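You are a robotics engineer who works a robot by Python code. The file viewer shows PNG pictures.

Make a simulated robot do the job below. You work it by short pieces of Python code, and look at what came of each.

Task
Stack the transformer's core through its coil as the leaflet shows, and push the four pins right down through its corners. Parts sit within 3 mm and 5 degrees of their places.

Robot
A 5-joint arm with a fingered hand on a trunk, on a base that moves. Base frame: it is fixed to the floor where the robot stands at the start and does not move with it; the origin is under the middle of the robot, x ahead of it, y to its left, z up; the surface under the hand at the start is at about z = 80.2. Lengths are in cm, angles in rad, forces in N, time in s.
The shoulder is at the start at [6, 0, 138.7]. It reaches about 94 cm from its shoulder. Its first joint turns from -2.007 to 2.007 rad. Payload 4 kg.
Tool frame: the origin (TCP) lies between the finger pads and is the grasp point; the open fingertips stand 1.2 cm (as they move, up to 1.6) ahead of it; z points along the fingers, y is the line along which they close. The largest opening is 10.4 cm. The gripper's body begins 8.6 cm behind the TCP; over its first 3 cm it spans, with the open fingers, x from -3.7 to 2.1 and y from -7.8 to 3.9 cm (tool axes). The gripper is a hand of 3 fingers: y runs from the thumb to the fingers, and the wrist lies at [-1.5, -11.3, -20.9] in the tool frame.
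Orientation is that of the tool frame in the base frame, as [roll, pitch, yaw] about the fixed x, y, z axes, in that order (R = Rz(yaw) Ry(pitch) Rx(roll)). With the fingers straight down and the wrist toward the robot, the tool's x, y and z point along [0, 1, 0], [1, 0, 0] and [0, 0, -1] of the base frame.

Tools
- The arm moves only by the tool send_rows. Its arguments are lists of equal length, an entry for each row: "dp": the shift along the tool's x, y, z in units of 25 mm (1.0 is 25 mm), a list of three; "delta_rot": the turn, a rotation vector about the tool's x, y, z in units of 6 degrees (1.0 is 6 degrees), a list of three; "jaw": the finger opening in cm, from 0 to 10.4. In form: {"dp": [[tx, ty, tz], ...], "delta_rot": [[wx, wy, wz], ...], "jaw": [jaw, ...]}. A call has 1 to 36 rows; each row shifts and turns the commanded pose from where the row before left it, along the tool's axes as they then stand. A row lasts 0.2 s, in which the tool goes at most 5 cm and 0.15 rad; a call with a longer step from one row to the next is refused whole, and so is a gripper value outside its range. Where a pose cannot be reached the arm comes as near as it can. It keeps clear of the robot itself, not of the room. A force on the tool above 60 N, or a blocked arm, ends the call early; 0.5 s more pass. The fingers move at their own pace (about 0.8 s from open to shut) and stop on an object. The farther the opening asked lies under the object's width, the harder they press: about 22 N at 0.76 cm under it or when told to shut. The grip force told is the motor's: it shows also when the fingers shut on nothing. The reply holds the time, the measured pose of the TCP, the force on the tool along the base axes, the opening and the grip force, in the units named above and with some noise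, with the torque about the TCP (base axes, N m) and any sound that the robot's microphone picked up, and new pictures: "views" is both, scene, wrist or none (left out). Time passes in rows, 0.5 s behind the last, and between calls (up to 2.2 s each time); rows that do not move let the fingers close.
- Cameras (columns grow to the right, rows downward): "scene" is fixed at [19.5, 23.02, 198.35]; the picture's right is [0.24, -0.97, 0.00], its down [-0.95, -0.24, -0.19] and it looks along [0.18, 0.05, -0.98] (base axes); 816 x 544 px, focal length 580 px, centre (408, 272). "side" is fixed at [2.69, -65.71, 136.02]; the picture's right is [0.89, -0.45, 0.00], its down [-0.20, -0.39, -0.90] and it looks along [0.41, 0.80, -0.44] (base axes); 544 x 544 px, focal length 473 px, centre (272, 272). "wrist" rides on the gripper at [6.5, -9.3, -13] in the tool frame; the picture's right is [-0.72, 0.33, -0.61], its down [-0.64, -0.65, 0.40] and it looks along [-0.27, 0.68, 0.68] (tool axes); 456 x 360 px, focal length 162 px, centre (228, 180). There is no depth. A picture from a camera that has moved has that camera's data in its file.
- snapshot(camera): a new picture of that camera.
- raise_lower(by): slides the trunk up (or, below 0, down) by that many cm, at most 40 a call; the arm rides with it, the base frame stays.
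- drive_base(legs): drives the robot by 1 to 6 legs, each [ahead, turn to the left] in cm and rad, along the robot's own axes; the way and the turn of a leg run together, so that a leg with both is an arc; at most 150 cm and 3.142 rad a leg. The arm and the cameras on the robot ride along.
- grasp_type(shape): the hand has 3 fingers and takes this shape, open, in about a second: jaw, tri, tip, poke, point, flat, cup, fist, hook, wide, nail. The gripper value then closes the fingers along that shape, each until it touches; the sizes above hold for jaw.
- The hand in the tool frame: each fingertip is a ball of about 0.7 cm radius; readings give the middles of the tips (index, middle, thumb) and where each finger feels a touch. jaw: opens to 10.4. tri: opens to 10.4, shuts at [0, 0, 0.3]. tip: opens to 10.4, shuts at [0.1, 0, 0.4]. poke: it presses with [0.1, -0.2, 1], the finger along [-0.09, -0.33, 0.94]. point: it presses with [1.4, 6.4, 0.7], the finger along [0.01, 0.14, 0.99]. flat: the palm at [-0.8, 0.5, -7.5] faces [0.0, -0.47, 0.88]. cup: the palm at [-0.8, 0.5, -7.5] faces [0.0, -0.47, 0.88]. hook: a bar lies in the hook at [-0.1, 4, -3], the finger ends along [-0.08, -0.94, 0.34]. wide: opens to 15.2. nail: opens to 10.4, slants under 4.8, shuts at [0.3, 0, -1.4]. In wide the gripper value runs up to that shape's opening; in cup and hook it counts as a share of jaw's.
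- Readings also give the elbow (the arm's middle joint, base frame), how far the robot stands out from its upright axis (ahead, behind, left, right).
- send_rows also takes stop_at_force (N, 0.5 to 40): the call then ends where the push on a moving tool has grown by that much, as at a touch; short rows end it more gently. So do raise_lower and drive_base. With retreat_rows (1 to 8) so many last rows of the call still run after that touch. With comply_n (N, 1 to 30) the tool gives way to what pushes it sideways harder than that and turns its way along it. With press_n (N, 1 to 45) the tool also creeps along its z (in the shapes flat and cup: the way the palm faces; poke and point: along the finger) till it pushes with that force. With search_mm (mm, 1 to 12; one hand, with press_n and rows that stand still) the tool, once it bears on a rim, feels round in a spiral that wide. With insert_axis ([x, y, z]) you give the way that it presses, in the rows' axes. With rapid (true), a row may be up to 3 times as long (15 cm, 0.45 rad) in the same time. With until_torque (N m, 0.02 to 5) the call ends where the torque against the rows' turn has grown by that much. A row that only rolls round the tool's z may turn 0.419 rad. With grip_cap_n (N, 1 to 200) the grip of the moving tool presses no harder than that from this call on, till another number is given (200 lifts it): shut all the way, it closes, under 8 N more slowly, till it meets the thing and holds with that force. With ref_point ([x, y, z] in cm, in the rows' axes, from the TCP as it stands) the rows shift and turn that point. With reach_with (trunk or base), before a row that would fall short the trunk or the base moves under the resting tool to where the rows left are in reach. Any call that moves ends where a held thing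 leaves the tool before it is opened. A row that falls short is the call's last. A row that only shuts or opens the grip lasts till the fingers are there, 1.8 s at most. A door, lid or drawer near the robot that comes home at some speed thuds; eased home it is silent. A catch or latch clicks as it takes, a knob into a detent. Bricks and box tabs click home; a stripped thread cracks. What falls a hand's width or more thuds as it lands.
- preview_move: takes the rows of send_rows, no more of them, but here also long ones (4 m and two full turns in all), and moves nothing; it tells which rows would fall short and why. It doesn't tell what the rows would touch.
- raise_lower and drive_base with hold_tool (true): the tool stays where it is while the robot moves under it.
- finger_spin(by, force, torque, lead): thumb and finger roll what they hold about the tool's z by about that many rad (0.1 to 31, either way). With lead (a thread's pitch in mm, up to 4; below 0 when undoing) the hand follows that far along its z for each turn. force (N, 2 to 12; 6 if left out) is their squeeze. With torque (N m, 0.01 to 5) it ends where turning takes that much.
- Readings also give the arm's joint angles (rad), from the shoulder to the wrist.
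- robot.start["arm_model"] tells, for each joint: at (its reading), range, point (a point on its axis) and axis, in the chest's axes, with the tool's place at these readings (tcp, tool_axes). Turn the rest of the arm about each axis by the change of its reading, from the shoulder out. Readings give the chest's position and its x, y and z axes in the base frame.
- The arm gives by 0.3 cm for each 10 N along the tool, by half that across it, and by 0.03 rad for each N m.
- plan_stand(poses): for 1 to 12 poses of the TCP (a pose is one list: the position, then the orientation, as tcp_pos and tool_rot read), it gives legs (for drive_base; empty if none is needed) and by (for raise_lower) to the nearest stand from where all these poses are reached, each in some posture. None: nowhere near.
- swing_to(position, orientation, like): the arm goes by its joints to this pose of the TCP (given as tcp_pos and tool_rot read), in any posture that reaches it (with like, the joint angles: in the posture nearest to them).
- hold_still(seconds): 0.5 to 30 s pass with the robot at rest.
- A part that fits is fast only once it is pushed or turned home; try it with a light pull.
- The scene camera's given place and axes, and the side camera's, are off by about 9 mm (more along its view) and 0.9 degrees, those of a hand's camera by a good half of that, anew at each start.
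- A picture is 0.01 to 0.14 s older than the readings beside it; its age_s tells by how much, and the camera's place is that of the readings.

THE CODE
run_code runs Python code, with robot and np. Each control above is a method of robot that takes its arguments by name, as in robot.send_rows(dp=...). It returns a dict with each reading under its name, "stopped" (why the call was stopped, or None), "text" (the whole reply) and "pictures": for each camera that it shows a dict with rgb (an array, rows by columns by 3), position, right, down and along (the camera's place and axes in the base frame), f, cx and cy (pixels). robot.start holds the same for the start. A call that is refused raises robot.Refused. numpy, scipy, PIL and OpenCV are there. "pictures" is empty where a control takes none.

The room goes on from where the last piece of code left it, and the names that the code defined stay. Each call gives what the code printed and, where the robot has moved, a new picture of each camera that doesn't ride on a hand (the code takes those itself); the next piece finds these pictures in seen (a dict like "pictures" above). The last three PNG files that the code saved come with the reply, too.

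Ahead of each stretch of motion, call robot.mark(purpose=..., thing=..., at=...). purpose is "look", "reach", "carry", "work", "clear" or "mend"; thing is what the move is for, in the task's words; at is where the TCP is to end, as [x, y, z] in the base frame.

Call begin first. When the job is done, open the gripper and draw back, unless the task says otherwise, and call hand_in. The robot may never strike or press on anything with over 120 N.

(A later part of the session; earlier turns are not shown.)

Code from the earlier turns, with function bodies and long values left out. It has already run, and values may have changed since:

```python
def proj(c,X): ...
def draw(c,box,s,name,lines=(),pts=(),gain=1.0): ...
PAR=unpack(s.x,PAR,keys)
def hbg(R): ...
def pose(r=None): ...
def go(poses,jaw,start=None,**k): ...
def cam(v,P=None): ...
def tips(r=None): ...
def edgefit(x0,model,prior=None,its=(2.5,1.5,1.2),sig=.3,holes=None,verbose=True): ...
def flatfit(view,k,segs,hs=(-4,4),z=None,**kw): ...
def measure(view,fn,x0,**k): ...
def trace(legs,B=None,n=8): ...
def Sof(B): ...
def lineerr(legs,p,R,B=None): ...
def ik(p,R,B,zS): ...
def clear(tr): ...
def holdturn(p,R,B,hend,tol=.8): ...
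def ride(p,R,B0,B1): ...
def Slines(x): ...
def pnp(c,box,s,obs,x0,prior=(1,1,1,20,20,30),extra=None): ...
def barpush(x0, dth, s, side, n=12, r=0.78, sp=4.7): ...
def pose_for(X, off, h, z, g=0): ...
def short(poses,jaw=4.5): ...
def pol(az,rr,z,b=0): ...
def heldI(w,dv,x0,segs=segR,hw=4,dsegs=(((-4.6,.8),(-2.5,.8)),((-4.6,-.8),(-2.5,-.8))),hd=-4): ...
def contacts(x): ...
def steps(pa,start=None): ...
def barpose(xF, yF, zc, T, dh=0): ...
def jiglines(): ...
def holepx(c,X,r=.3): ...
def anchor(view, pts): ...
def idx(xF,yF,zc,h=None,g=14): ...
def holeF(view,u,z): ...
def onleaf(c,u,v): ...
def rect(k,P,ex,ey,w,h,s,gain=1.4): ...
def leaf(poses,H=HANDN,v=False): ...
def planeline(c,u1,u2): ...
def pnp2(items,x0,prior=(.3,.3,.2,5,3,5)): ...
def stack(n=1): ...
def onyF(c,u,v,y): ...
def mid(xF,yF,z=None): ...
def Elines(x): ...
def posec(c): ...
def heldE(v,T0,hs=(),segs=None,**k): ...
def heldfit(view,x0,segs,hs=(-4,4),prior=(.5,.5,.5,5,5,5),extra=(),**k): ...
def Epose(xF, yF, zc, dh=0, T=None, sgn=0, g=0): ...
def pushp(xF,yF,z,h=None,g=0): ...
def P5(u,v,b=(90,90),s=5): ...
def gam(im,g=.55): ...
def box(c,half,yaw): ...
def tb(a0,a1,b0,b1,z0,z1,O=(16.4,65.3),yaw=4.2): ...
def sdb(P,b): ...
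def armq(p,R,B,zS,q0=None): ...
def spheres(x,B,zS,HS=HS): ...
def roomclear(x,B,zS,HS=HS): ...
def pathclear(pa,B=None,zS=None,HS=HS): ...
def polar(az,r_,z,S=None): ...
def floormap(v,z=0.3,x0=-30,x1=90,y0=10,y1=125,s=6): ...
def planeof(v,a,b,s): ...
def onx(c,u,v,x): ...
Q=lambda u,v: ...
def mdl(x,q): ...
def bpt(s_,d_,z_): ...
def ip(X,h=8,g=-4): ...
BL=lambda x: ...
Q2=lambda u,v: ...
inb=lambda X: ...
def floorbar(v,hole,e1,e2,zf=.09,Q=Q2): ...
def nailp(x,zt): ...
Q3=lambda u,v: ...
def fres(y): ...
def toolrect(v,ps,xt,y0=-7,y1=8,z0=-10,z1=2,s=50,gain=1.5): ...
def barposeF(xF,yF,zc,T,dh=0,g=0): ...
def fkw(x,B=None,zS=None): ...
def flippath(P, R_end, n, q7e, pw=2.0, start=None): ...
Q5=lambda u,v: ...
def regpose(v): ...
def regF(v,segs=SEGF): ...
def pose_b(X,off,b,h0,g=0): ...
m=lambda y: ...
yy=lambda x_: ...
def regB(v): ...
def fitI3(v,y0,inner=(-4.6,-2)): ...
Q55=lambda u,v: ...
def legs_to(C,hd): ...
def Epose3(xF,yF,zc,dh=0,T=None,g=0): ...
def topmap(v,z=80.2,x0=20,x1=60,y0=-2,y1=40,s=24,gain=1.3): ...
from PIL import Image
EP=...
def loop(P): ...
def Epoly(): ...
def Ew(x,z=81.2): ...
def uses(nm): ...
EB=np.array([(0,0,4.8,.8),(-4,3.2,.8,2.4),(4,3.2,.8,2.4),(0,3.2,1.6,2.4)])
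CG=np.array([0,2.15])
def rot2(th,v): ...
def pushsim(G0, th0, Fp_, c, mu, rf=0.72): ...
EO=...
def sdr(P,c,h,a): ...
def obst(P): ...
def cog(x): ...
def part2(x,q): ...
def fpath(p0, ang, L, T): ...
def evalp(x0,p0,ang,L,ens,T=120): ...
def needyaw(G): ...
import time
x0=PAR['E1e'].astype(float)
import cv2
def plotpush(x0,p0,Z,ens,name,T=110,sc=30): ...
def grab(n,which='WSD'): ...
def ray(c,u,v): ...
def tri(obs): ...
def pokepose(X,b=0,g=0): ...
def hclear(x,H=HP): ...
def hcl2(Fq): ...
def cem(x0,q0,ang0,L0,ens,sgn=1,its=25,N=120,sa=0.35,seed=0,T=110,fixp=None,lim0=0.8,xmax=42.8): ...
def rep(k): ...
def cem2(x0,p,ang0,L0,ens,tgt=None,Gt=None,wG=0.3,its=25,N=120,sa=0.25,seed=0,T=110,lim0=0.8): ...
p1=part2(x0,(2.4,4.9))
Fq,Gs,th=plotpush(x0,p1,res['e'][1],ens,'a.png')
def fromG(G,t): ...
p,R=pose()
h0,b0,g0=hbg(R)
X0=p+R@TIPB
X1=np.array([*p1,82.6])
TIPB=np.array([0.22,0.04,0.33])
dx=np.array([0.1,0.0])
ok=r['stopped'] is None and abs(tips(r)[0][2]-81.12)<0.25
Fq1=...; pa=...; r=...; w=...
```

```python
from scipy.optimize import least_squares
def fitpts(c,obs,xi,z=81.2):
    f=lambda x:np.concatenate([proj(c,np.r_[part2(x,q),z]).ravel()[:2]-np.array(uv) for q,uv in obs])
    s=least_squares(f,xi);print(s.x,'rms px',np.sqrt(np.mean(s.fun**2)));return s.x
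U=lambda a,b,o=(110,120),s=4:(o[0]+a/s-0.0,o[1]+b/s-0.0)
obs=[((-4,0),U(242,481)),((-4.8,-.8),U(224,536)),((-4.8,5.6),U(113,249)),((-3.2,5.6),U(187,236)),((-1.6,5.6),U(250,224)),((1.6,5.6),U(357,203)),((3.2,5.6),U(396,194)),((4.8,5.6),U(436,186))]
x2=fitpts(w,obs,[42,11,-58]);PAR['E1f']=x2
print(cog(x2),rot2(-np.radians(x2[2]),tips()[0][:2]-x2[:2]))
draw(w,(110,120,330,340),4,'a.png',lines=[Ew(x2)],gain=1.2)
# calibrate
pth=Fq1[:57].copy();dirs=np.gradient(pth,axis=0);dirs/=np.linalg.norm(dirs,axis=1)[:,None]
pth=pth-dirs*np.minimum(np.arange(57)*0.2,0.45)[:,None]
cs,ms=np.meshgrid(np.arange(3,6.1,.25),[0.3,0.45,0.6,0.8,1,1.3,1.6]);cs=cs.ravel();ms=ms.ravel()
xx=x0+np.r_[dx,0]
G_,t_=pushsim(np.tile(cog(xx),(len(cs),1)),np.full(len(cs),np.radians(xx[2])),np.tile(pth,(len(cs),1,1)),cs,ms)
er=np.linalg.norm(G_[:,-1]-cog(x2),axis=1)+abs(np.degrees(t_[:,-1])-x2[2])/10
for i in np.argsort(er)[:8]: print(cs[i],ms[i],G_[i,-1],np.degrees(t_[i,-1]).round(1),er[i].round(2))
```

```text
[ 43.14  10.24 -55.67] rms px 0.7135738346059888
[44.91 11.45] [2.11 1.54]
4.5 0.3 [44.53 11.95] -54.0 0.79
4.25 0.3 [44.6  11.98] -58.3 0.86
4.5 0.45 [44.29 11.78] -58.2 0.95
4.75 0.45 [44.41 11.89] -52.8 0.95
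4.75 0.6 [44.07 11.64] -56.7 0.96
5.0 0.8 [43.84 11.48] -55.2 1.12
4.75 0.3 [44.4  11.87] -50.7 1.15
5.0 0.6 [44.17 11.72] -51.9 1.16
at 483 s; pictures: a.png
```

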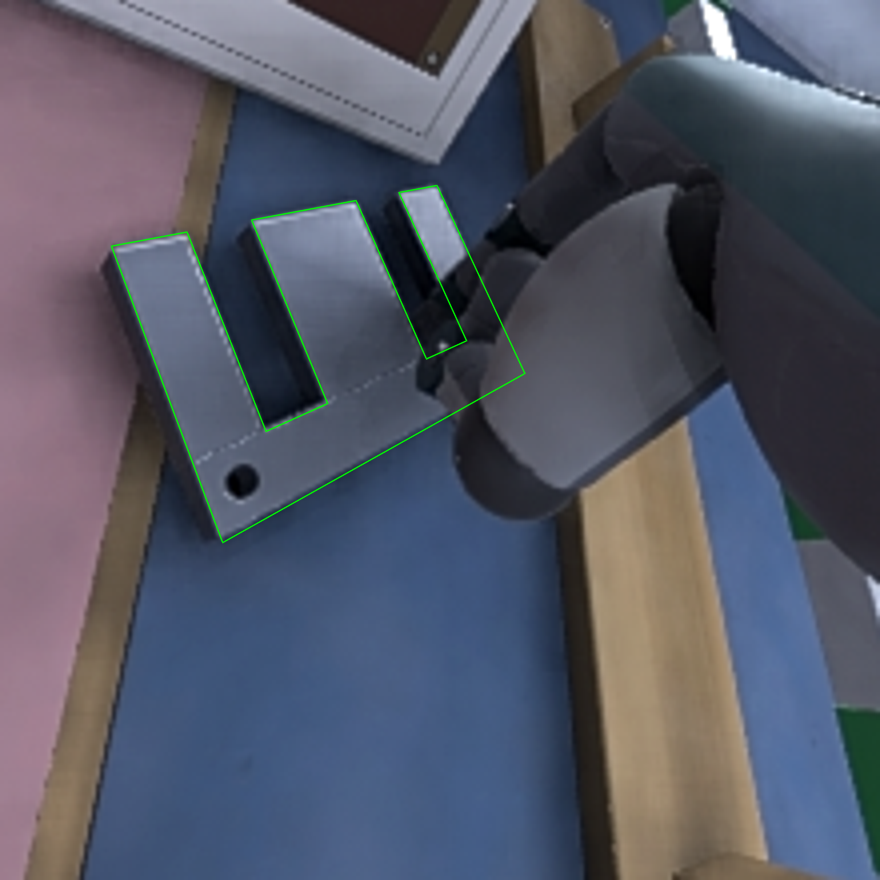

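```python
ens=[(4.3,0.55),(4.6,1.0),(4.9,0.7)]
def sim1(G0,t0,P,ens_idx):
    c=np.array([ens[i][0] for i in ens_idx]);mu=np.array([ens[i][1] for i in ens_idx])
    Gs,ths=pushsim(G0,t0,P,c,mu);Q_=Gs[:,3::3,None]+rot2(ths[:,3::3,None],EO[None,None])
    return Gs,ths,obst(Q_).min(2)
def joint(x,pf,Z,KA,q2,TA=60,TB=70):
    N=len(Z);M=len(ens);Zr=np.repeat(Z,M,0);ei=np.tile(np.arange(M),N)
    PA=fpath(np.tile(pf,(N*M,1)),Zr[:,:KA],np.abs(Zr[:,KA]),TA)
    GA,tA,cA=sim1(np.tile(cog(x),(N*M,1)),np.full(N*M,np.radians(x[2])),PA,ei)
    pb=GA[:,-1]+rot2(tA[:,-1],np.array(q2)-CG)
    PB_=fpath(pb,Zr[:,KA+1:-1]+tA[:,-1:],np.abs(Zr[:,-1]),TB)
    GB,tB,cB=sim1(GA[:,-1],tA[:,-1],PB_,ei)
    return PA,GA,tA,cA,PB_,GB,tB,cB
def cemj(x,pf,Z0,sd,KA,q2,its=30,N=140,seed=0):
    rg=np.random.default_rng(seed);mu_=np.array(Z0,float);sd=np.array(sd,float);best=None;M=len(ens)
    for k in range(its):
        Z=mu_+sd*rg.standard_normal((N,len(mu_)));Z[0]=mu_
        if best is not None: Z[1]=best[1]
        PA,GA,tA,cA,PB_,GB,tB,cB=joint(x,pf,Z,KA,q2)
        e=np.degrees(tB[:,-1])-(needyaw(GB[:,-1])-360);cl=np.minimum(cA.min(1),cB.min(1))
        hc=np.minimum(hcl2(PA).min(1),hcl2(PB_).min(1));fo=np.minimum(obst(PA).min(1),obst(PB_).min(1))
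        cst=(abs(e)/10+np.maximum(1.3-cl,0)**2*8+np.maximum(1.3-hc,0)*6+np.maximum(1.8-fo,0)*3+np.maximum(GB[:,-1,0]-44,0)*.5).reshape(N,M).mean(1)
        cst+=0.04*(abs(Z[:,KA])+abs(Z[:,-1]))+0.3*((np.diff(Z[:,:KA],2,axis=1)**2).sum(1)+(np.diff(Z[:,KA+1:-1],2,axis=1)**2).sum(1))
        o=np.argsort(cst);el=Z[o[:N//7]];mu_=el.mean(0);sd=0.6*sd+0.4*el.std(0)*1.15;i=o[0];sl=slice(i*M,i*M+M)
        if best is None or cst[i]<=best[0]: best=(cst[i],Z[i].copy(),e[sl],cl[sl],hc[sl],np.degrees(tA[sl,-1]),GA[sl,-1],GB[sl,-1])
    return best
def plotj(x,pf,Z,KA,q2,name,sc=28):
    PA,GA,tA,cA,PB_,GB,tB,cB=joint(x,pf,Z[None],KA,q2)
    X,Y=np.meshgrid(np.arange(55,22,-1/sc),np.arange(30,0,-1/sc),indexing='ij')
    im=np.where(obst(np.stack([X,Y],-1))[...,None]<0,120,255).astype(np.uint8).repeat(3,2).copy()
    px_=lambda P:np.stack([(30-P[...,1])*sc,(55-P[...,0])*sc],-1).astype(np.int32)
    for P_,G_,t_,col in((PA,GA,tA,(0,60,255)),(PB_,GB,tB,(255,60,0))):
        T=P_.shape[1]
        for t in np.linspace(0,T-1,4).astype(int):
            cv2.polylines(im,[px_(G_[1,t]+rot2(t_[1,t],EP-CG))],True,col,2 if t==T-1 else 1);cv2.circle(im,tuple(int(a) for a in px_(P_[1,t])),int(.7*sc),col,2)
        cv2.polylines(im,[px_(P_[1])],False,(0,160,0),2)
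    Image.fromarray(im).save(name);return PA[1]
pf=part2(x2,(2.4,1.55));t0=time.time()
bj=cemj(x2,pf,np.r_[np.radians([170,165,150,130]),12,np.radians([115,85,55,25]),15],[.3]*4+[2]+[.3]*4+[2],4,(-4.2,-1.7),its=40)
print(time.time()-t0,np.degrees(bj[1]).round(),bj[1][[4,-1]],*bj[2:],bj[0],sep='\n')
PA=plotj(x2,pf,bj[1],4,(-4.2,-1.7),'a.png')
```

```text
17.247790813446045
[186. 203. 187. 166. 432. 114. 108.  67.  44. 801.]
[ 7.53 13.98]
[32.75 33.92 43.01]
[0.69 1.05 1.06]
[1.27 1.21 1.14]
[-96.37 -92.87 -89.9 ]
[[39.31 10.25]
 [39.17 10.3 ]
 [39.05 10.34]]
[[43.68  8.7 ]
 [44.97  9.18]
 [45.01  9.16]]
6.920683180912451
at 483 s; pictures: a.png
```

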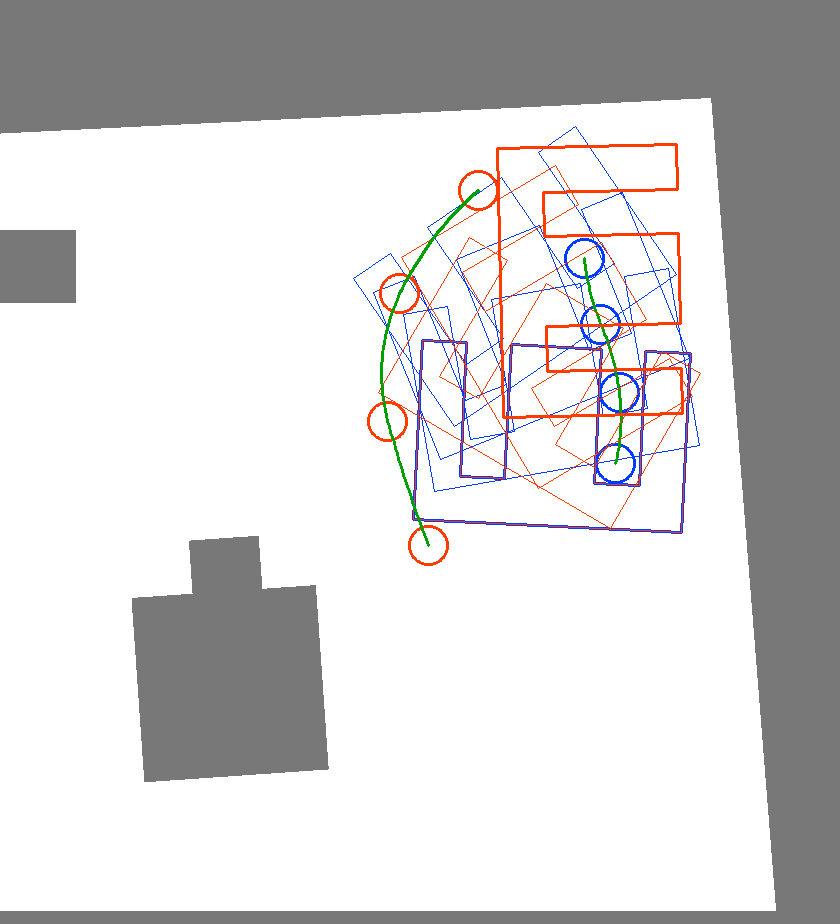

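```python
for lag in (0.45,0.7):
    pth=Fq1[:57].copy();pth=pth-dirs*np.minimum(np.arange(57)*0.2,lag)[:,None]
    G_,t_=pushsim(np.tile(cog(xx),(len(cs),1)),np.full(len(cs),np.radians(xx[2])),np.tile(pth,(len(cs),1,1)),cs,ms)
    q_=rot2(-t_[:,-1],pth[-1]-G_[:,-1])+CG
    for m_ in (0.3,0.6,1.0,1.6):
        ii=np.where(ms==m_)[0];i=ii[np.argmin(abs(np.degrees(t_[ii,-1])-x2[2]))]
        print(lag,m_,cs[i],G_[i,-1],np.degrees(t_[i,-1]).round(1),q_[i],pth[-1])
print(cog(x2),part2(x2,(2.4,1.52)))
```

```text
0.45 0.3 4.5 [44.53 11.95] -54.0 [2.46 1.52] [45.46  9.59]
0.45 0.6 4.75 [44.07 11.64] -56.7 [2.48 2.18] [45.46  9.59]
0.45 1.0 5.0 [43.61 11.35] -57.2 [2.48 2.75] [45.46  9.59]
0.45 1.6 5.25 [43.29 11.12] -56.1 [2.48 3.09] [45.46  9.59]
0.7 0.3 4.5 [44.69 12.08] -53.2 [2.48 1.52] [45.67  9.72]
0.7 0.6 4.75 [44.07 11.64] -57.1 [2.48 2.45] [45.67  9.72]
0.7 1.0 5.0 [43.63 11.36] -57.4 [2.48 2.99] [45.67  9.72]
0.7 1.6 5.25 [43.32 11.13] -56.3 [2.48 3.33] [45.67  9.72]
[44.91 11.45] [45.74  9.12]
at 483 s; pictures: none, as the robot has not moved
```

```python
CT={'pull':((2.4,1.5),(2.4,1.5),-90,(-55,10)),'C1':((-4.2,-.8),(-4.2,-1.5),90,(-12,15)),'C2':((4.1,5.6),(4.1,6.3),-90,(-12,15)),
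    'C3':((-4.8,5.0),(-5.5,5.0),0,(-12,15)),'C4':((4.8,-.25),(5.5,-.25),180,(-12,15)),'C5':((3.2,5.0),(2.5,5.0),0,(-15,12)),'holeA':((4,0),(4,0),-118,(-30,30))}
def stroke(G,th,ct,dth,phi,n=10,c=4.55):
    cp,fp,a,_=CT[ct];a=np.radians(a+phi);Fv=np.stack([np.cos(a),np.sin(a)],-1);r_=np.array(cp)-CG
    tau=r_[0]*Fv[:,1]-r_[1]*Fv[:,0]+(0.3 if ct in('pull','holeA') else 0)
    icr=np.stack([-Fv[:,1],Fv[:,0]],-1)*(c*c/tau)[:,None]
    I=G+rot2(th,icr);ts=th[:,None]-np.radians(dth)[:,None]*np.linspace(0,1,n)
    Gs=I[:,None]-rot2(ts,icr[:,None]);Fs=Gs+rot2(ts,np.array(fp)-CG)
    cl=obst(Gs[:,:,None]+rot2(ts[:,:,None],EO[None,None])).min((1,2))
    rod=(Fs[...,1]-(0.08*(Fs[...,0]-25)-0.3)-2.8-1.0).min(1)
    hc=np.minimum.reduce([hcl2(Fs).min(1),obst(Fs).min(1)-0.7,rod,(50.3-Fs[...,0]).min(1)])
    return Gs[:,-1],ts[:,-1],np.minimum(cl,hc),np.linalg.norm(np.diff(Fs,axis=1),axis=2).sum(1)
import itertools
rg=np.random.default_rng(0);out=[]
for seq in [('pull',a) for a in CT if a!='pull']+[('pull',a,b) for a in CT for b in CT if a!='pull' and a!=b]:
    N=6000;best=None;K=len(seq)
    lo=np.array([0]*K+[CT[s][3][0] for s in seq],float);hi=np.array([1]*K+[CT[s][3][1] for s in seq],float)
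    Z=rg.uniform(lo,hi,(N,2*K))
    for it in range(4):
        fr=Z[:,:K]/Z[:,:K].sum(1,keepdims=True);G=np.tile(cog(x2),(len(Z),1));t=np.full(len(Z),np.radians(x2[2]));cl=np.full(len(Z),9.);L=0
        for k,s in enumerate(seq):
            G,t,c_,l_=stroke(G,t,s,fr[:,k]*155,Z[:,K+k]);cl=np.minimum(cl,c_ if k else c_+0.3);L=L+l_
        sc_=np.minimum(cl,1.6)-0.01*L;o=np.argsort(-sc_);i=o[0]
        best=(round(cl[i],2),round(L[i],1),seq,(fr[i]*155).round(),Z[i,K:].round(),G[i].round(1))
        el=Z[o[:40]];Z=np.clip(np.r_[el,el[rg.integers(0,40,1000)]+rg.standard_normal((1000,2*K))*(hi-lo)*0.05],lo+1e-3,hi)
    out.append(best)
for b in sorted(out,key=lambda b:-b[0])[:22]: print(b)
```

```text
(np.float64(1.11), np.float64(27.4), ('pull', 'C5'), array([ 33., 122.]), array([-43., -15.]), array([29.6, 11.4]))
(np.float64(1.11), np.float64(26.4), ('pull', 'C1', 'C5'), array([ 14.,  34., 106.]), array([-46.,  15., -15.]), array([35.5, 11.9]))
(np.float64(1.11), np.float64(27.0), ('pull', 'C2', 'C1'), array([  9., 101.,  45.]), array([-46.,   9.,  15.]), array([36.8, 10.6]))
(np.float64(1.11), np.float64(27.8), ('pull', 'C2', 'C3'), array([14., 87., 54.]), array([-39.,  13.,  15.]), array([31.8, 12.2]))
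(np.float64(1.11), np.float64(26.4), ('pull', 'C2', 'C5'), array([12., 52., 91.]), array([-37.,   7., -15.]), array([30.5, 11.6]))
(np.float64(1.11), np.float64(30.3), ('pull', 'C3', 'pull'), array([57., 76., 22.]), array([-20.,  15., -23.]), array([34. , 11.9]))
(np.float64(1.11), np.float64(29.3), ('pull', 'C3', 'C2'), array([54., 66., 36.]), array([-25.,  15.,  13.]), array([33.2, 12.2]))
(np.float64(1.11), np.float64(30.3), ('pull', 'C3', 'C4'), array([46., 49., 60.]), array([-28.,  14.,  10.]), array([42.4, 10.7]))
(np.float64(1.11), np.float64(27.7), ('pull', 'C3', 'C5'), array([ 38.,  13., 103.]), array([-36.,  15., -15.]), array([29.7, 11.7]))
(np.float64(1.11), np.float64(29.0), ('pull', 'C3', 'holeA'), array([47., 64., 44.]), array([-27.,  14., -15.]), array([37.6, 11.3]))
(np.float64(1.11), np.float64(27.8), ('pull', 'C4', 'C1'), array([19., 50., 87.]), array([-31.,  15.,  11.]), array([43.7, 11.2]))
(np.float64(1.11), np.float64(29.0), ('pull', 'C4', 'C3'), array([26., 35., 94.]), array([-23.,  15.,  15.]), array([33.8, 11.2]))
(np.float64(1.11), np.float64(26.8), ('pull', 'C4', 'C5'), array([ 13.,  19., 123.]), array([-43.,   6., -15.]), array([32. , 11.5]))
(np.float64(1.11), np.float64(27.8), ('pull', 'C5', 'pull'), array([ 34., 119.,   2.]), array([-44., -13., -31.]), array([29.8, 11.5]))
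(np.float64(1.11), np.float64(27.3), ('pull', 'C5', 'C1'), array([ 38., 106.,  11.]), array([-33., -15.,   5.]), array([29.6,  9.7]))
(np.float64(1.11), np.float64(27.4), ('pull', 'C5', 'C2'), array([ 40., 102.,  13.]), array([-30., -15.,   2.]), array([30.2, 11.6]))
(np.float64(1.11), np.float64(27.6), ('pull', 'C5', 'C3'), array([ 31., 122.,   1.]), array([-46., -15.,  -7.]), array([29.6, 11.5]))
(np.float64(1.11), np.float64(27.4), ('pull', 'C5', 'C4'), array([ 33., 122.,   0.]), array([-43., -15.,  -6.]), array([29.6, 11.4]))
(np.float64(1.11), np.float64(27.4), ('pull', 'C5', 'holeA'), array([ 40., 106.,   9.]), array([-32., -15., -22.]), array([30.3, 11.1]))
(np.float64(1.11), np.float64(25.8), ('pull', 'holeA', 'C1'), array([ 2., 85., 68.]), array([-33.,  -3.,  14.]), array([41.1, 11.1]))
(np.float64(1.11), np.float64(26.9), ('pull', 'holeA', 'C3'), array([ 2., 79., 74.]), array([-6.,  6., 15.]), array([33.4, 12.1]))
(np.float64(1.11), np.float64(25.4), ('pull', 'holeA', 'C5'), array([  2.,  51., 102.]), array([-24.,   4., -15.]), array([31.6, 11.8]))
at 483 s; pictures: none, as the robot has not moved
```

```python
def supports(nh=14):
    P=[(sx*a,5.6) for sx in(-1,1) for a in(4.8,3.2,1.6)]+[(sx*a,.8) for sx in(-1,1) for a in(4.8,3.2,1.6)]
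    k=[1]*12
    for sx in(-1,1):
        for a,b in((.55,.55),(-.55,.55),(.55,-.55),(-.55,-.55)): P.append((sx*4+a,b));k.append(nh/4)
    P=np.array(P);k=np.array(k,float);A=np.array([[k.sum(),(k*P[:,1]).sum()],[(k*P[:,1]).sum(),(k*P[:,1]**2).sum()]])
    a,b=np.linalg.solve(A,[1,2.15]);return P-CG,k*(a+b*P[:,1])
SP,SW=supports();print((SW*np.linalg.norm(SP,axis=1)).sum(),SW)
def pushsim2(G0,th0,Fp_,sc,mu,rf=0.68):
    G=G0.copy();th=th0.copy();N,T,_=Fp_.shape;Gs=np.zeros((N,T,2));ths=np.zeros((N,T));Gs[:,0]=G;ths[:,0]=th
    S_=SP[None]*(sc/4.5)[:,None,None];sx=S_[...,0];sy=S_[...,1];tw=np.zeros((N,3))
    for t in range(1,T):
        f=Fp_[:,t];df=f-Fp_[:,t-1];Gp=G.copy();thp=th.copy()
        sp=np.hypot(tw[:,None,0]-tw[:,None,2]*sy,tw[:,None,1]+tw[:,None,2]*sx);wv=SW/(sp+0.1*sp.mean(1,keepdims=True)+1e-9)
        W0=wv.sum(1);cx=(wv*sx).sum(1)/W0;cy=(wv*sy).sum(1)/W0;C0=np.stack([cx,cy],-1);c2=(wv*(sx*sx+sy*sy)).sum(1)/W0-cx*cx-cy*cy;c=np.sqrt(c2)
        for it in range(2):
          for b in EB:
            q=rot2(-th,f-G)+CG
            cl=np.stack([np.clip(q[:,0],b[0]-b[2],b[0]+b[2]),np.clip(q[:,1],b[1]-b[3],b[1]+b[3])],-1)
            dv=cl-q;ds=np.linalg.norm(dv,axis=1)+1e-9;pen=rf-ds;m=pen>1e-5
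            if not m.any(): continue
            n=dv/ds[:,None];tt=np.stack([-n[:,1],n[:,0]],-1);r=cl-CG;r0=r-C0
            rp=np.stack([-r0[:,1],r0[:,0]],-1)
            moved=rot2(-th,G-Gp)+(th-thp)[:,None]*np.stack([-r[:,1],r[:,0]],-1)
            vt=((rot2(-th,df)-moved)*tt).sum(1)
            a=(rp*n).sum(1)/c;bb=(rp*tt).sum(1)/c
            Knn=1+a*a;Ktt=1+bb*bb;Knt=a*bb;det=Knn*Ktt-Knt**2
            fn=(Ktt*pen-Knt*vt)/det;ft=(Knn*vt-Knt*pen)/det
            sl=np.abs(ft)>mu*fn;sg=np.sign(ft)
            fn2=pen/np.maximum(Knn+sg*mu*Knt,0.3);fn=np.where(sl,fn2,fn);ft=np.where(sl,sg*mu*fn2,ft)
            fn=np.where(m,fn,0);ft=np.where(m,ft,0)
            Fv=fn[:,None]*n+ft[:,None]*tt;om=(rp*Fv).sum(1)/c2
            G=G+rot2(th,Fv+om[:,None]*np.stack([C0[:,1],-C0[:,0]],-1));th=th+om
        Gs[:,t]=G;ths[:,t]=th;tw=np.c_[rot2(-th,G-Gp),th-thp]
    return Gs,ths
for lag in (0.45,):
    pth=Fq1[:57].copy();pth=pth-dirs*np.minimum(np.arange(57)*0.2,lag)[:,None]
    pth=np.stack([np.interp(np.arange(0,56.01,.5),np.arange(57),pth[:,k]) for k in(0,1)],-1)
    G_,t_=pushsim2(np.tile(cog(xx),(len(cs),1)),np.full(len(cs),np.radians(xx[2])),np.tile(pth,(len(cs),1,1)),cs,ms)
    q_=rot2(-t_[:,-1],pth[-1]-G_[:,-1])+CG
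    for m_ in (0.3,0.45,0.6,0.8,1.0,1.6):
        ii=np.where(ms==m_)[0];i=ii[np.argmin(abs(np.degrees(t_[ii,-1])-x2[2]))];j=ii[cs[ii]==4.5][0]
        print(lag,m_,cs[i],G_[i,-1],np.degrees(t_[i,-1]).round(1),q_[i],'| 4.5:',np.degrees(t_[j,-1]).round(1),q_[j])
```

```text
4.475847205713107 [0.06 0.06 0.06 0.06 0.06 0.06 0.02 0.02 0.02 0.02 0.02 0.02 0.08 0.08 0.05 0.05 0.08 0.08 0.05 0.05]
0.45 0.3 4.75 [44.43 11.93] -56.7 [2.52 1.73] | 4.5: -62.2 [2.52 2.14]
0.45 0.45 5.25 [44.1  11.71] -54.1 [2.52 2.  ] | 4.5: -67.7 [2.52 2.94]
0.45 0.6 5.5 [43.8 11.5] -54.5 [2.52 2.39] | 4.5: -70.6 [2.52 3.36]
0.45 0.8 5.75 [43.55 11.32] -54.4 [2.52 2.69] | 4.5: -72.6 [2.52 3.65]
0.45 1.0 5.75 [43.38 11.23] -56.0 [2.52 2.95] | 4.5: -73.4 [2.52 3.78]
0.45 1.6 6.0 [43.2  11.08] -55.0 [2.52 3.15] | 4.5: -74.6 [2.52 3.97]
at 483 s; pictures: none, as the robot has not moved
```

```python
def track(G0,t0,ct,dth,sc,mu,q0=None,drift=0.0,step=0.1):
    # closed-loop nominal: finger keeps its place on the face; returns finger path and poses
    cp,fp,a,_=CT[ct];fp=np.array(fp if q0 is None else q0,float);a=np.radians(a);nrm=np.array([np.cos(a),np.sin(a)]);tg=np.array([-nrm[1],nrm[0]])
    P=[G0+rot2(t0,fp-CG)];
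    G,t=G0,t0;Gs=[G];ts=[t]
    while t>t0-np.radians(dth) and len(P)<400:
        q=rot2(-t,P[-1]-G)+CG;e=(fp-q)@tg+drift*(t0-t)
        P.append(P[-1]+rot2(t,nrm*step+tg*np.clip(0.6*e,-.12,.12)))
        k=max(0,len(P)-5);g_,t_=pushsim2(Gs[k][None],np.array([ts[k]]),np.array(P[k:])[None],np.array([sc]),np.array([mu]))
        G,t=g_[0,-1],t_[0,-1];Gs.append(G);ts.append(t)
    return np.array(P),np.array(Gs),np.array(ts)
def clr(Gs,ts): return obst(Gs[:,None]+rot2(ts[:,None],EO[None])).min()
for Lp,ap in ((3,170),(3,190),(4,175),(4,195),(5,180),(5,160)):
    PA=fpath(pf[None],np.radians([[ap+3,ap-3]]),np.array([float(Lp)]),40)
    GA,tA=pushsim2(cog(x2)[None],np.radians([x2[2]]),PA,np.array([4.5]),np.array([.28]));GA=GA[0];tA=tA[0]
    PB2,GB,tB=track(GA[-1],tA[-1],'C2',np.degrees(tA[-1])+165,4.5,.28,q0=(4.15,6.3))
    PC,GC,tC=track(GB[-1],tB[-1],'C1',np.degrees(tB[-1])+212,4.5,.28)
    print(Lp,ap,'A',GA[-1],np.degrees(tA[-1]).round(),clr(GA,tA).round(2),'B',PB2[0],PB2[-1],PB2[:,1].min().round(1),GB[-1],clr(GB,tB).round(2),hcl2(PB2).min().round(1),'C',PC[0],GC[-1],clr(GC,tC).round(2),hcl2(PC).min().round(1))
```

```text
3 170 A [42.82 12.03] -74.0 0.81 B [47.95  9.18] [33.71  8.36] 5.9 [36.55 13.39] 1.87 7.5 C [39.67 18.  ] [36.   9.7] 0.63 2.1
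3 190 A [42.87 10.99] -75.0 0.81 B [47.95  8.05] [33.78  7.4 ] 4.9 [36.65 12.41] 0.87 8.4 C [39.8 17. ] [35.92  8.82] -0.21 2.2
4 175 A [42.09 11.84] -81.0 0.81 B [46.83  8.37] [33.44  8.49] 6.0 [36.3  13.51] 2.0 7.4 C [39.44 18.1 ] [35.58  9.91] 0.91 1.9
4 195 A [42.25 10.45] -82.0 0.81 B [46.94  6.91] [33.64  7.15] 4.7 [36.51 12.16] 0.62 8.7 C [39.66 16.75] [35.78  8.57] -0.45 2.2
5 180 A [41.36 11.43] -88.0 0.81 B [45.65  7.43] [33.22  8.29] 5.9 [36.07 13.32] 1.84 7.6 C [39.2  17.93] [35.51  9.63] 0.6 1.7
5 160 A [41.52 13.17] -85.0 0.81 B [46.01  9.39] [33.19  9.93] 7.5 [36.03 14.96] 1.46 6.1 C [39.15 19.57] [35.48 11.27] 1.46 1.7
at 483 s; pictures: none, as the robot has not moved
```

```python
for Lp,ap in ((3.5,145),(4,150),(4.3,155),(4.5,150)):
    PA=fpath(pf[None],np.radians([[ap+8,ap-8]]),np.array([float(Lp)]),40)
    GA,tA=pushsim2(cog(x2)[None],np.radians([x2[2]]),PA,np.array([4.5]),np.array([.28]));GA=GA[0];tA=tA[0]
    qA=rot2(-tA[-1],PA[0,-1]-GA[-1])+CG
    PB2,GB,tB=track(GA[-1],tA[-1],'C2',np.degrees(tA[-1])+160,4.5,.28,q0=(4.15,6.3))
    PC,GC,tC=track(GB[-1],tB[-1],'C1',np.degrees(tB[-1])+211,4.5,.28)
    print(Lp,ap,qA,'A',GA[-1],np.degrees(tA[-1]).round(),clr(GA,tA).round(2),'B',PB2[0],PB2[-1],PB2[:,1].min().round(1),GB[-1],clr(GB,tB).round(2),hcl2(PB2).min().round(1),'C',PC[0],GC[-1],clr(GC,tC).round(2),hcl2(PC).min().round(1))
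```

```text
3.5 145 [2.28 1.52] A [42.72 13.49] -70.0 0.81 B [48.05 11.02] [33.99  9.11] 7.2 [36.4  14.36] 2.06 6.9 C [39.13 19.21] [36.04 10.45] 1.44 1.7
4 150 [2.28 1.52] A [42.32 13.49] -75.0 0.81 B [47.42 10.59] [33.92  9.32] 7.4 [36.31 14.57] 1.83 6.7 C [39.02 19.43] [35.96 10.67] 1.67 1.6
4.3 155 [2.28 1.51] A [42.06 13.31] -79.0 0.81 B [46.94 10.06] [33.85  9.35] 7.4 [36.29 14.59] 1.82 6.6 C [39.04 19.42] [35.91 10.68] 1.67 1.6
4.5 150 [2.28 1.52] A [42.01 13.74] -78.0 0.81 B [46.95 10.58] [33.78  9.71] 7.8 [36.2  14.96] 1.47 6.3 C [38.92 19.81] [35.83 11.05] 1.47 1.5
at 483 s; pictures: none, as the robot has not moved
```

```python
PA=fpath(pf[None],np.radians([[162,146]]),np.array([4.3]),40)
GA,tA=pushsim2(cog(x2)[None],np.radians([x2[2]]),PA,np.array([4.5]),np.array([.28]));x3=fromG(GA[0,-1],np.degrees(tA[0,-1]))
p,R=pose();Xc=(p+R@TIPB)[:2]
pts=[Xc+PA[0,i]-PA[0,0] for i in (8,16,24,32,39)]
pa=[pokepose([*a,81.12]) for a in pts]
robot.mark(purpose='mend',thing='last E plate: swing it round on the table with the fingertip',at=list(np.round(pa[-1][0],2)))
r=go(pa,0.0,stop_at_force=9.0)
if r['stopped'] is None:
    a0=part2(x3,(2.4,1.9));a1=part2(x3,(2.5,2.7));a2=part2(x3,(3.3,4.9));a3=part2(x3,(4.1,6.6))
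    pa=[pokepose([*a0,81.3]),pokepose([*a1,82.2],0,-1),pokepose([*a2,82.7],0,-4),pokepose([*a3,82.4],0,-6)]
    print(x3,a3,leaf(pa))
    robot.mark(purpose='mend',thing='last E plate: fingertip to the tip of its outer leg',at=list(np.round(pa[-1][0],2)))
    r=go(pa,0.0)
grab(128,'WD');w=cam('W128');d=cam('D128')
draw(w,(110,140,330,360),4,'a.png',lines=[Ew(x3)],gain=1.2)
draw(d,(200,260,340,360),7,'b.png',lines=[Ew(x3)],gain=1.4)
```

```text
stop: None | t 485.3 tcp [41.25, 11.14, 81.34] hbg [-21.53  -0.11  -0.15] F [1.4, -1.3, 0.3] T [-0.03, -0.01, 0.0] open 0.0 grip 0.0
   q [-1.066, 1.307, 0.0, 1.351, 0.0, -0.164, -0.003] base [-19.94, 39.82, -1.443] S [-19.53  33.67 126.8 ] tips [[0.38, -0.8, -0.08], [-0.83, -0.39, -4.71], [0.58, -0.32, -4.12]] {'touch': [[0.49, -1.16, 0.2], None, None], "joints allow a turn about the tool's z of": [0.0, 0.0]}
   err pos [-0.09 -0.14 -0.11] rot(deg) [-0.16 -0.1   0.01] con -0.0004
[ 39.97  12.93 -78.18] [47.27 10.27] 3.1
stop: None | t 486.6 tcp [47.09, 10.12, 82.9] hbg [-20.68   0.06  -5.82] F [0.0, -0.1, 0.1] T [0.02, -0.03, 0.03] open 0.0 grip 0.1
   q [-1.084, 1.382, 0.0, 1.155, 0.0, -0.143, 0.002] base [-19.94, 39.82, -1.443] S [-19.55  33.69 126.81] tips [[0.15, -0.03, 0.3], [-0.83, -0.39, -4.71], [0.58, -0.32, -4.12]] {"joints allow a turn about the tool's z of": [0.0, 0.0]}
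   err pos [-0.03  0.03  0.18] rot(deg) [0.12 0.15 0.03] con 0.0013
at 487 s; pictures: scene, side, a.png, b.png
```

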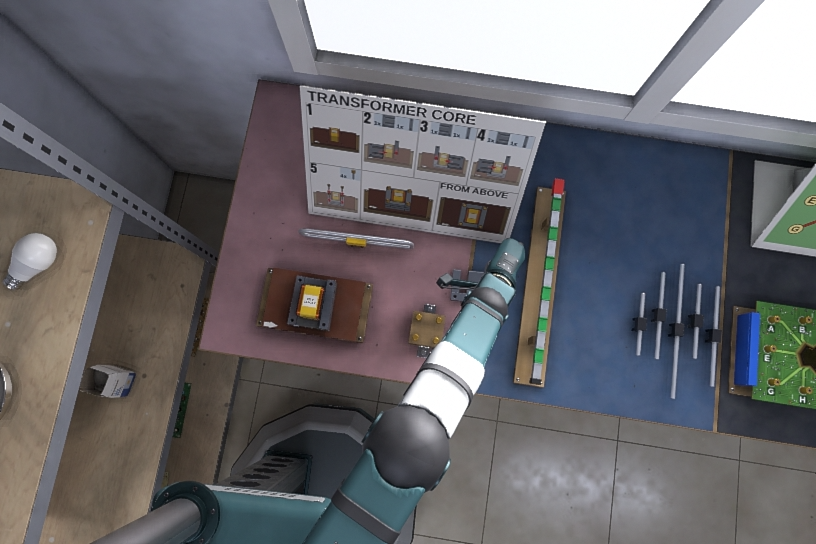

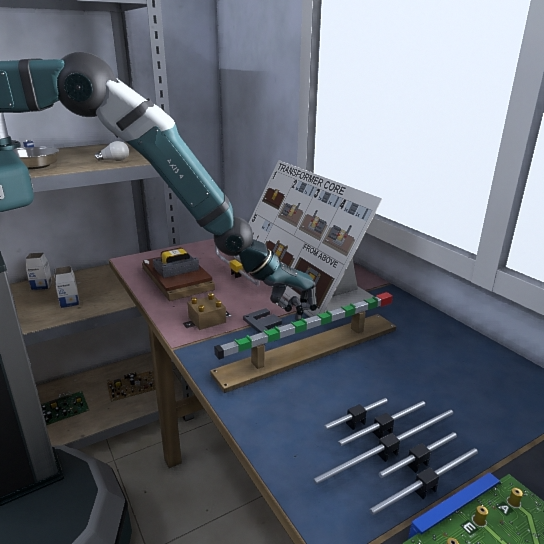

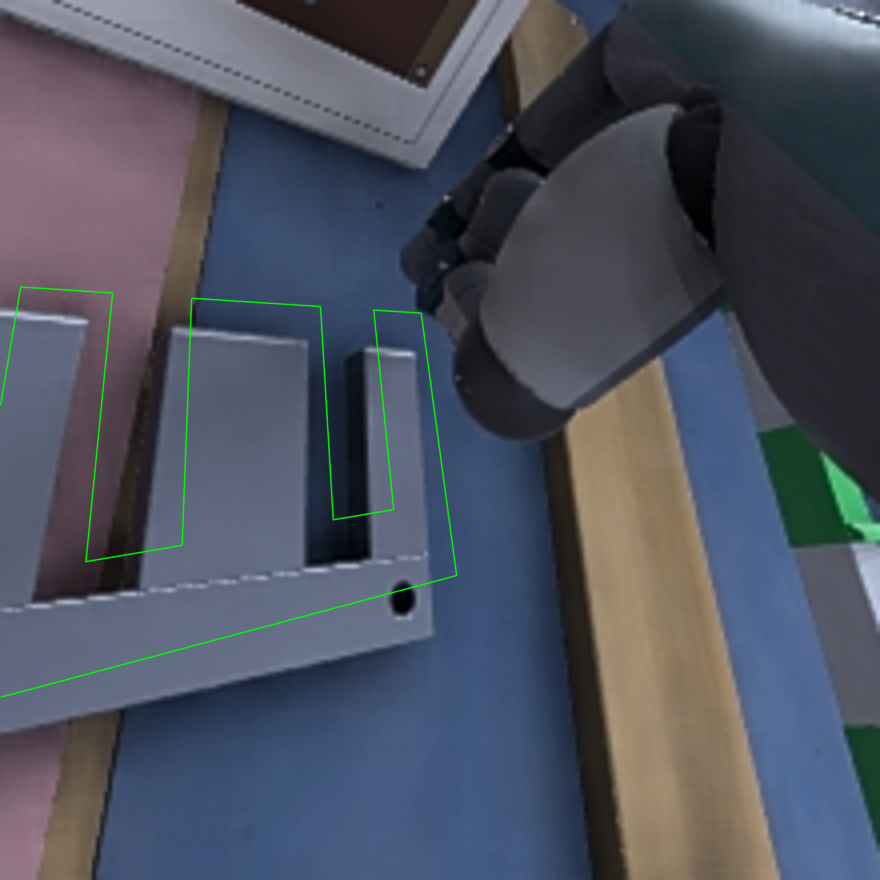

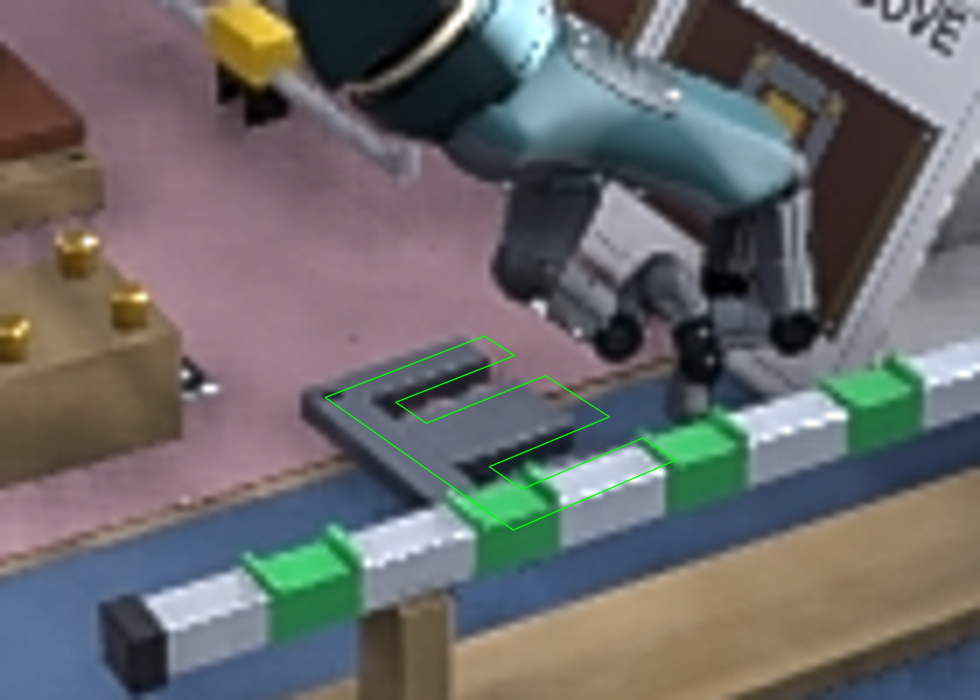

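```python
U=lambda a,b,o=(110,140),s=4:(o[0]+a/s,o[1]+b/s)
obs=[((4,0),U(403,599)),((4.8,-.8),U(433,635)),((4.8,5.6),U(415,351)),((3.2,5.6),U(365,347)),((1.6,5.6),U(307,341)),((-1.6,5.6),U(173,327)),((-3.2,5.6),U(87,320)),((1.6,.8),U(304,568)),((-3.2,.8),U(33,602))]
x3=fitpts(w,obs,x3);PAR['E1f']=x3;print(cog(x3))
draw(w,(60,140,300,360),4,'a.png',lines=[Ew(x3)],gain=1.2)
draw(d,(200,260,340,360),7,'b.png',lines=[Ew(x3)],gain=1.4)
for mu_ in (.28,.8):
  for tg in (150,160):
    PB2,GB,tB=track(cog(x3),np.radians(x3[2]),'C2',x3[2]+tg,4.5,mu_,q0=(4.15,6.3))
    PC,GC,tC=track(GB[-1],tB[-1],'C1',np.degrees(tB[-1])+211,4.5,mu_)
    print(mu_,tg,'B',PB2[0],PB2[-1],PB2[:,1].min().round(1),GB[-1],clr(GB,tB).round(2),hcl2(PB2).min().round(1),'C',PC[0],GC[-1],clr(GC,tC).round(2),hcl2(PC).min().round(1))
```

```text
[ 39.11  13.54 -82.04] rms px 0.49907794653057475
[41.24 13.84]
0.28 150 B [45.93 10.31] [34.82  9.08] 8.1 [36.27 14.67] 1.65 6.9 C [38.09 19.93] [36.16  9.99] 0.96 0.7
0.28 160 B [45.93 10.31] [33.29 10.01] 8.1 [35.72 15.25] 0.94 6.0 C [38.47 20.09] [35.34 11.35] 0.94 1.1
0.8 150 B [45.93 10.31] [34.93  8.24] 7.6 [36.34 13.79] 2.5 7.7 C [38.18 19.04] [38.64  9.83] 0.61 0.8
0.8 160 B [45.93 10.31] [33.41  9.28] 7.6 [35.84 14.46] 1.67 6.7 C [38.66 19.26] [37.32 11.  ] 1.67 1.2
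at 487 s; pictures: a.png, b.png
```

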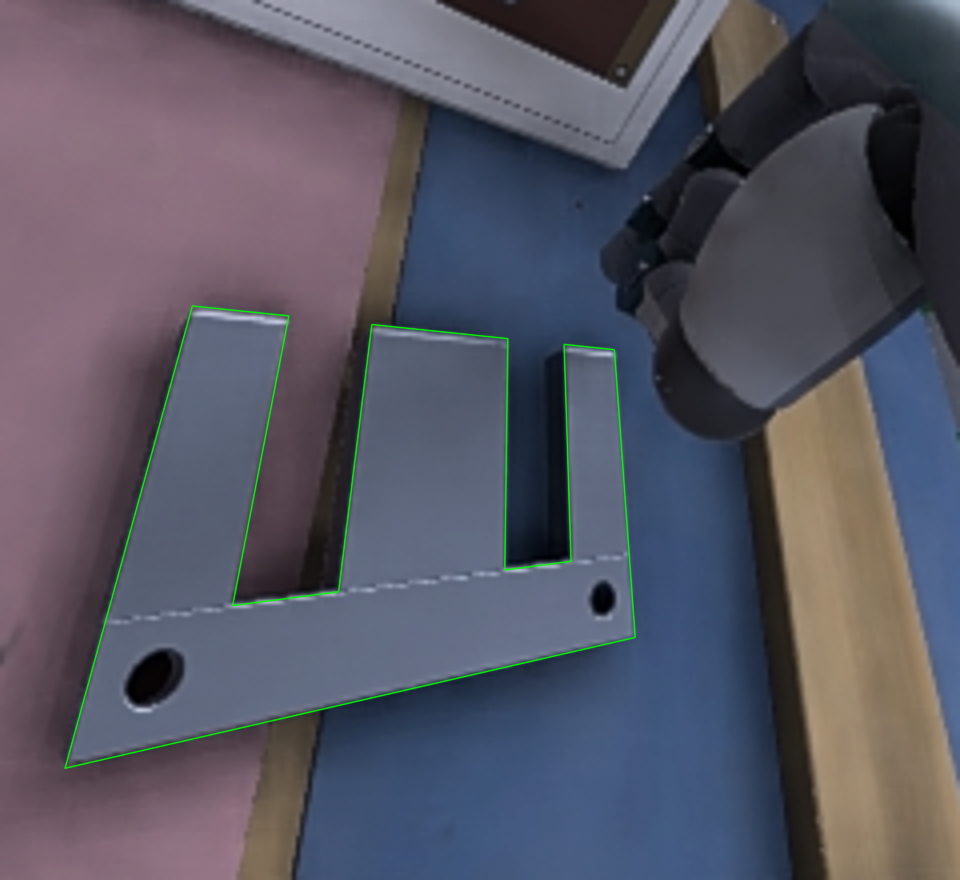

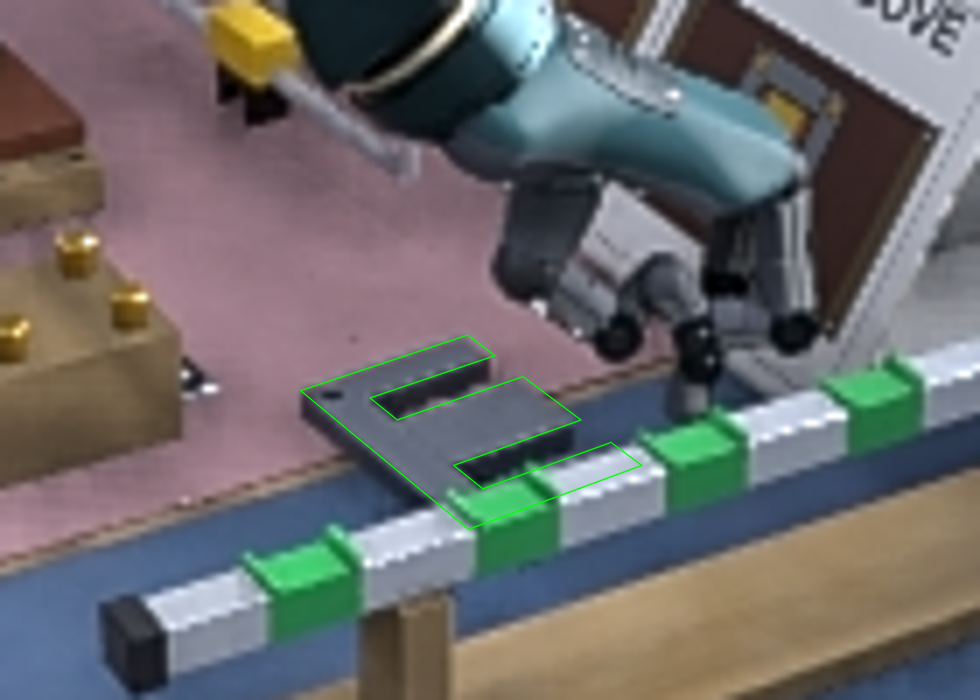

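```python
TIPB=np.array([0.17,0.0,0.32])
q0=(4.1,6.45);a3=part2(x3,q0);a2=part2(x3,(4.1,6.9))
pa=[pokepose([*part2(x3,(4.1,7.2)),81.8],0,-5),pokepose([*a2,81.3],0,-4),pokepose([*part2(x3,(4.1,6.6)),81.06],0,-4)]
robot.mark(purpose='mend',thing='last E plate: fingertip to the tip of its outer leg',at=list(np.round(pa[-1][0],2)))
r=go(pa,10.4,stop_at_force=3.0)
tp=tips(r)[0];print(tp,rot2(-np.radians(x3[2]),tp[:2]-x3[:2]))
# robust open-loop path for the first half
ens3=[(4.3,.28),(4.7,.28),(4.4,.6),(4.8,.6),(4.5,1.0)]
def simE(x,P,ens3):
    N=len(P);M=len(ens3);Pr=np.repeat(P,M,0)
    G_,t_=pushsim2(np.tile(cog(x),(N*M,1)),np.full(N*M,np.radians(x[2])),Pr,np.tile([e[0] for e in ens3],N),np.tile([e[1] for e in ens3],N))
    q_=rot2(-t_[:,-1],Pr[:,-1]-G_[:,-1])+CG
    return G_[:,-1].reshape(N,M,2),np.degrees(t_[:,-1]).reshape(N,M),q_.reshape(N,M,2)
A0,A1=np.meshgrid(np.arange(185,226,5.),np.arange(150,200,5.));A=np.radians(np.c_[A0.ravel(),A1.ravel()])
P=fpath(np.tile(part2(x3,(4.1,6.3)),(len(A),1)),A,np.full(len(A),6.5),66)
G_,t_,q_=simE(x3,P,ens3)
er=np.abs(q_[:,:,0]-4.15).max(1)
for i in np.argsort(er)[:6]: print(np.degrees(A[i]),t_[i].round(),q_[i,:,0],G_[i].mean(0))
```

```text
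stop: None | t 487.9 tcp [46.11, 10.27, 81.35] hbg [-20.66  -0.11  -4.16] F [0.1, 0.0, 0.2] T [0.02, -0.02, -0.01] open 0.0 grip 0.1
   q [-1.08, 1.405, 0.0, 1.145, 0.0, -0.126, -0.003] base [-19.94, 39.82, -1.443] S [-19.55  33.68 126.8 ] tips [[0.14, 0.08, 0.3], [-0.83, -0.39, -4.71], [0.58, -0.32, -4.12]] {'touch': [[0.46, 0.38, 1.1], None, None], "joints allow a turn about the tool's z of": [0.0, 0.0]}
   err pos [-0.03  0.02 -0.03] rot(deg) [-0.16 -0.11  0.2 ] con 0.0006
[46.25 10.36 81.06] [4.14 6.63]
[215. 195.] [-119. -117. -120. -118. -121.] [4.39 4.36 4.1  4.03 3.84] [38.47 13.26]
[210. 195.] [-120. -118. -120. -119. -121.] [4.23 4.2  3.99 3.94 3.79] [38.33 13.42]
[205. 195.] [-120. -118. -121. -119. -121.] [4.13 4.1  3.93 3.89 3.76] [38.2  13.62]
[200. 195.] [-120. -119. -121. -119. -121.] [4.04 4.02 3.88 3.85 3.74] [38.08 13.84]
[195. 195.] [-121. -119. -121. -119. -121.] [3.92 3.93 3.84 3.82 3.73] [37.98 14.07]
[190. 195.] [-121. -119. -120. -118. -120.] [3.76 3.79 3.82 3.79 3.71] [37.87 14.28]
at 488 s; pictures: scene, side
```

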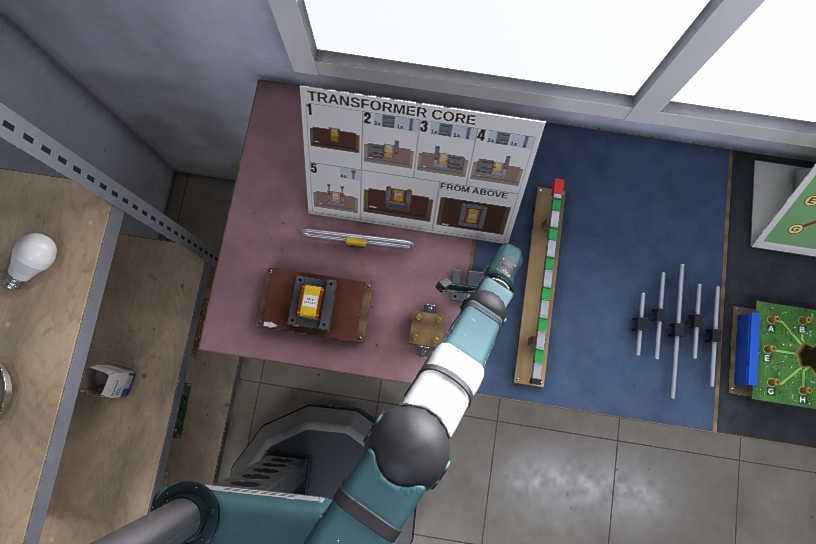

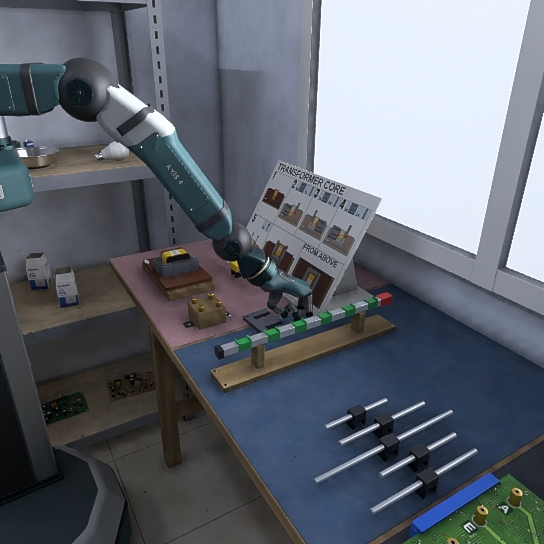

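```python
P=fpath(part2(x3,(4.1,6.3))[None],np.radians([[214,193]]),np.array([6.8]),69)[0]
pts=[P[i] for i in (0,8,17,26,35,44,53,61,68)]
pa=[pokepose([*a,81.17],0,-4+4*k/8) for k,a in enumerate(pts)]
robot.mark(purpose='mend',thing='last E plate: push its leg tip round on the table',at=list(np.round(pa[-1][0],2)))
r=go(pa,10.4,stop_at_force=9.0)
G_,t_,q_=simE(x3,P[None,:66],ens3);x4=fromG(G_[0].mean(0),t_[0].mean());print(x4,tips(r)[0],P[-1])
grab(129,'WD');w=cam('W129');d=cam('D129')
draw(w,(70,110,310,330),4,'a.png',lines=[Ew(x4)],gain=1.2)
draw(d,(200,260,340,360),7,'b.png',lines=[Ew(x4)],gain=1.4)
```

```text
stop: None | t 491.3 tcp [39.72, 7.45, 81.42] hbg [-25.08  -0.     0.03] F [0.0, -0.1, 0.1] T [-0.01, -0.04, 0.03] open 0.0 grip 0.1
   q [-1.005, 1.306, 0.0, 1.356, 0.0, -0.166, 0.0] base [-19.94, 39.82, -1.443] S [-19.55  33.68 126.8 ] tips [[0.23, -0.04, 0.36], [-0.83, -0.39, -4.71], [0.6, -0.41, -4.1]] {"joints allow a turn about the tool's z of": [0.0, 0.0]}
   err pos [ 0.07 -0.06 -0.07] rot(deg) [0.01 0.03 0.1 ] con 0.0014
[  36.55   14.36 -119.52] [39.78  7.68 81.06] [39.72  7.66]
at 491 s; pictures: scene, side, a.png, b.png
```

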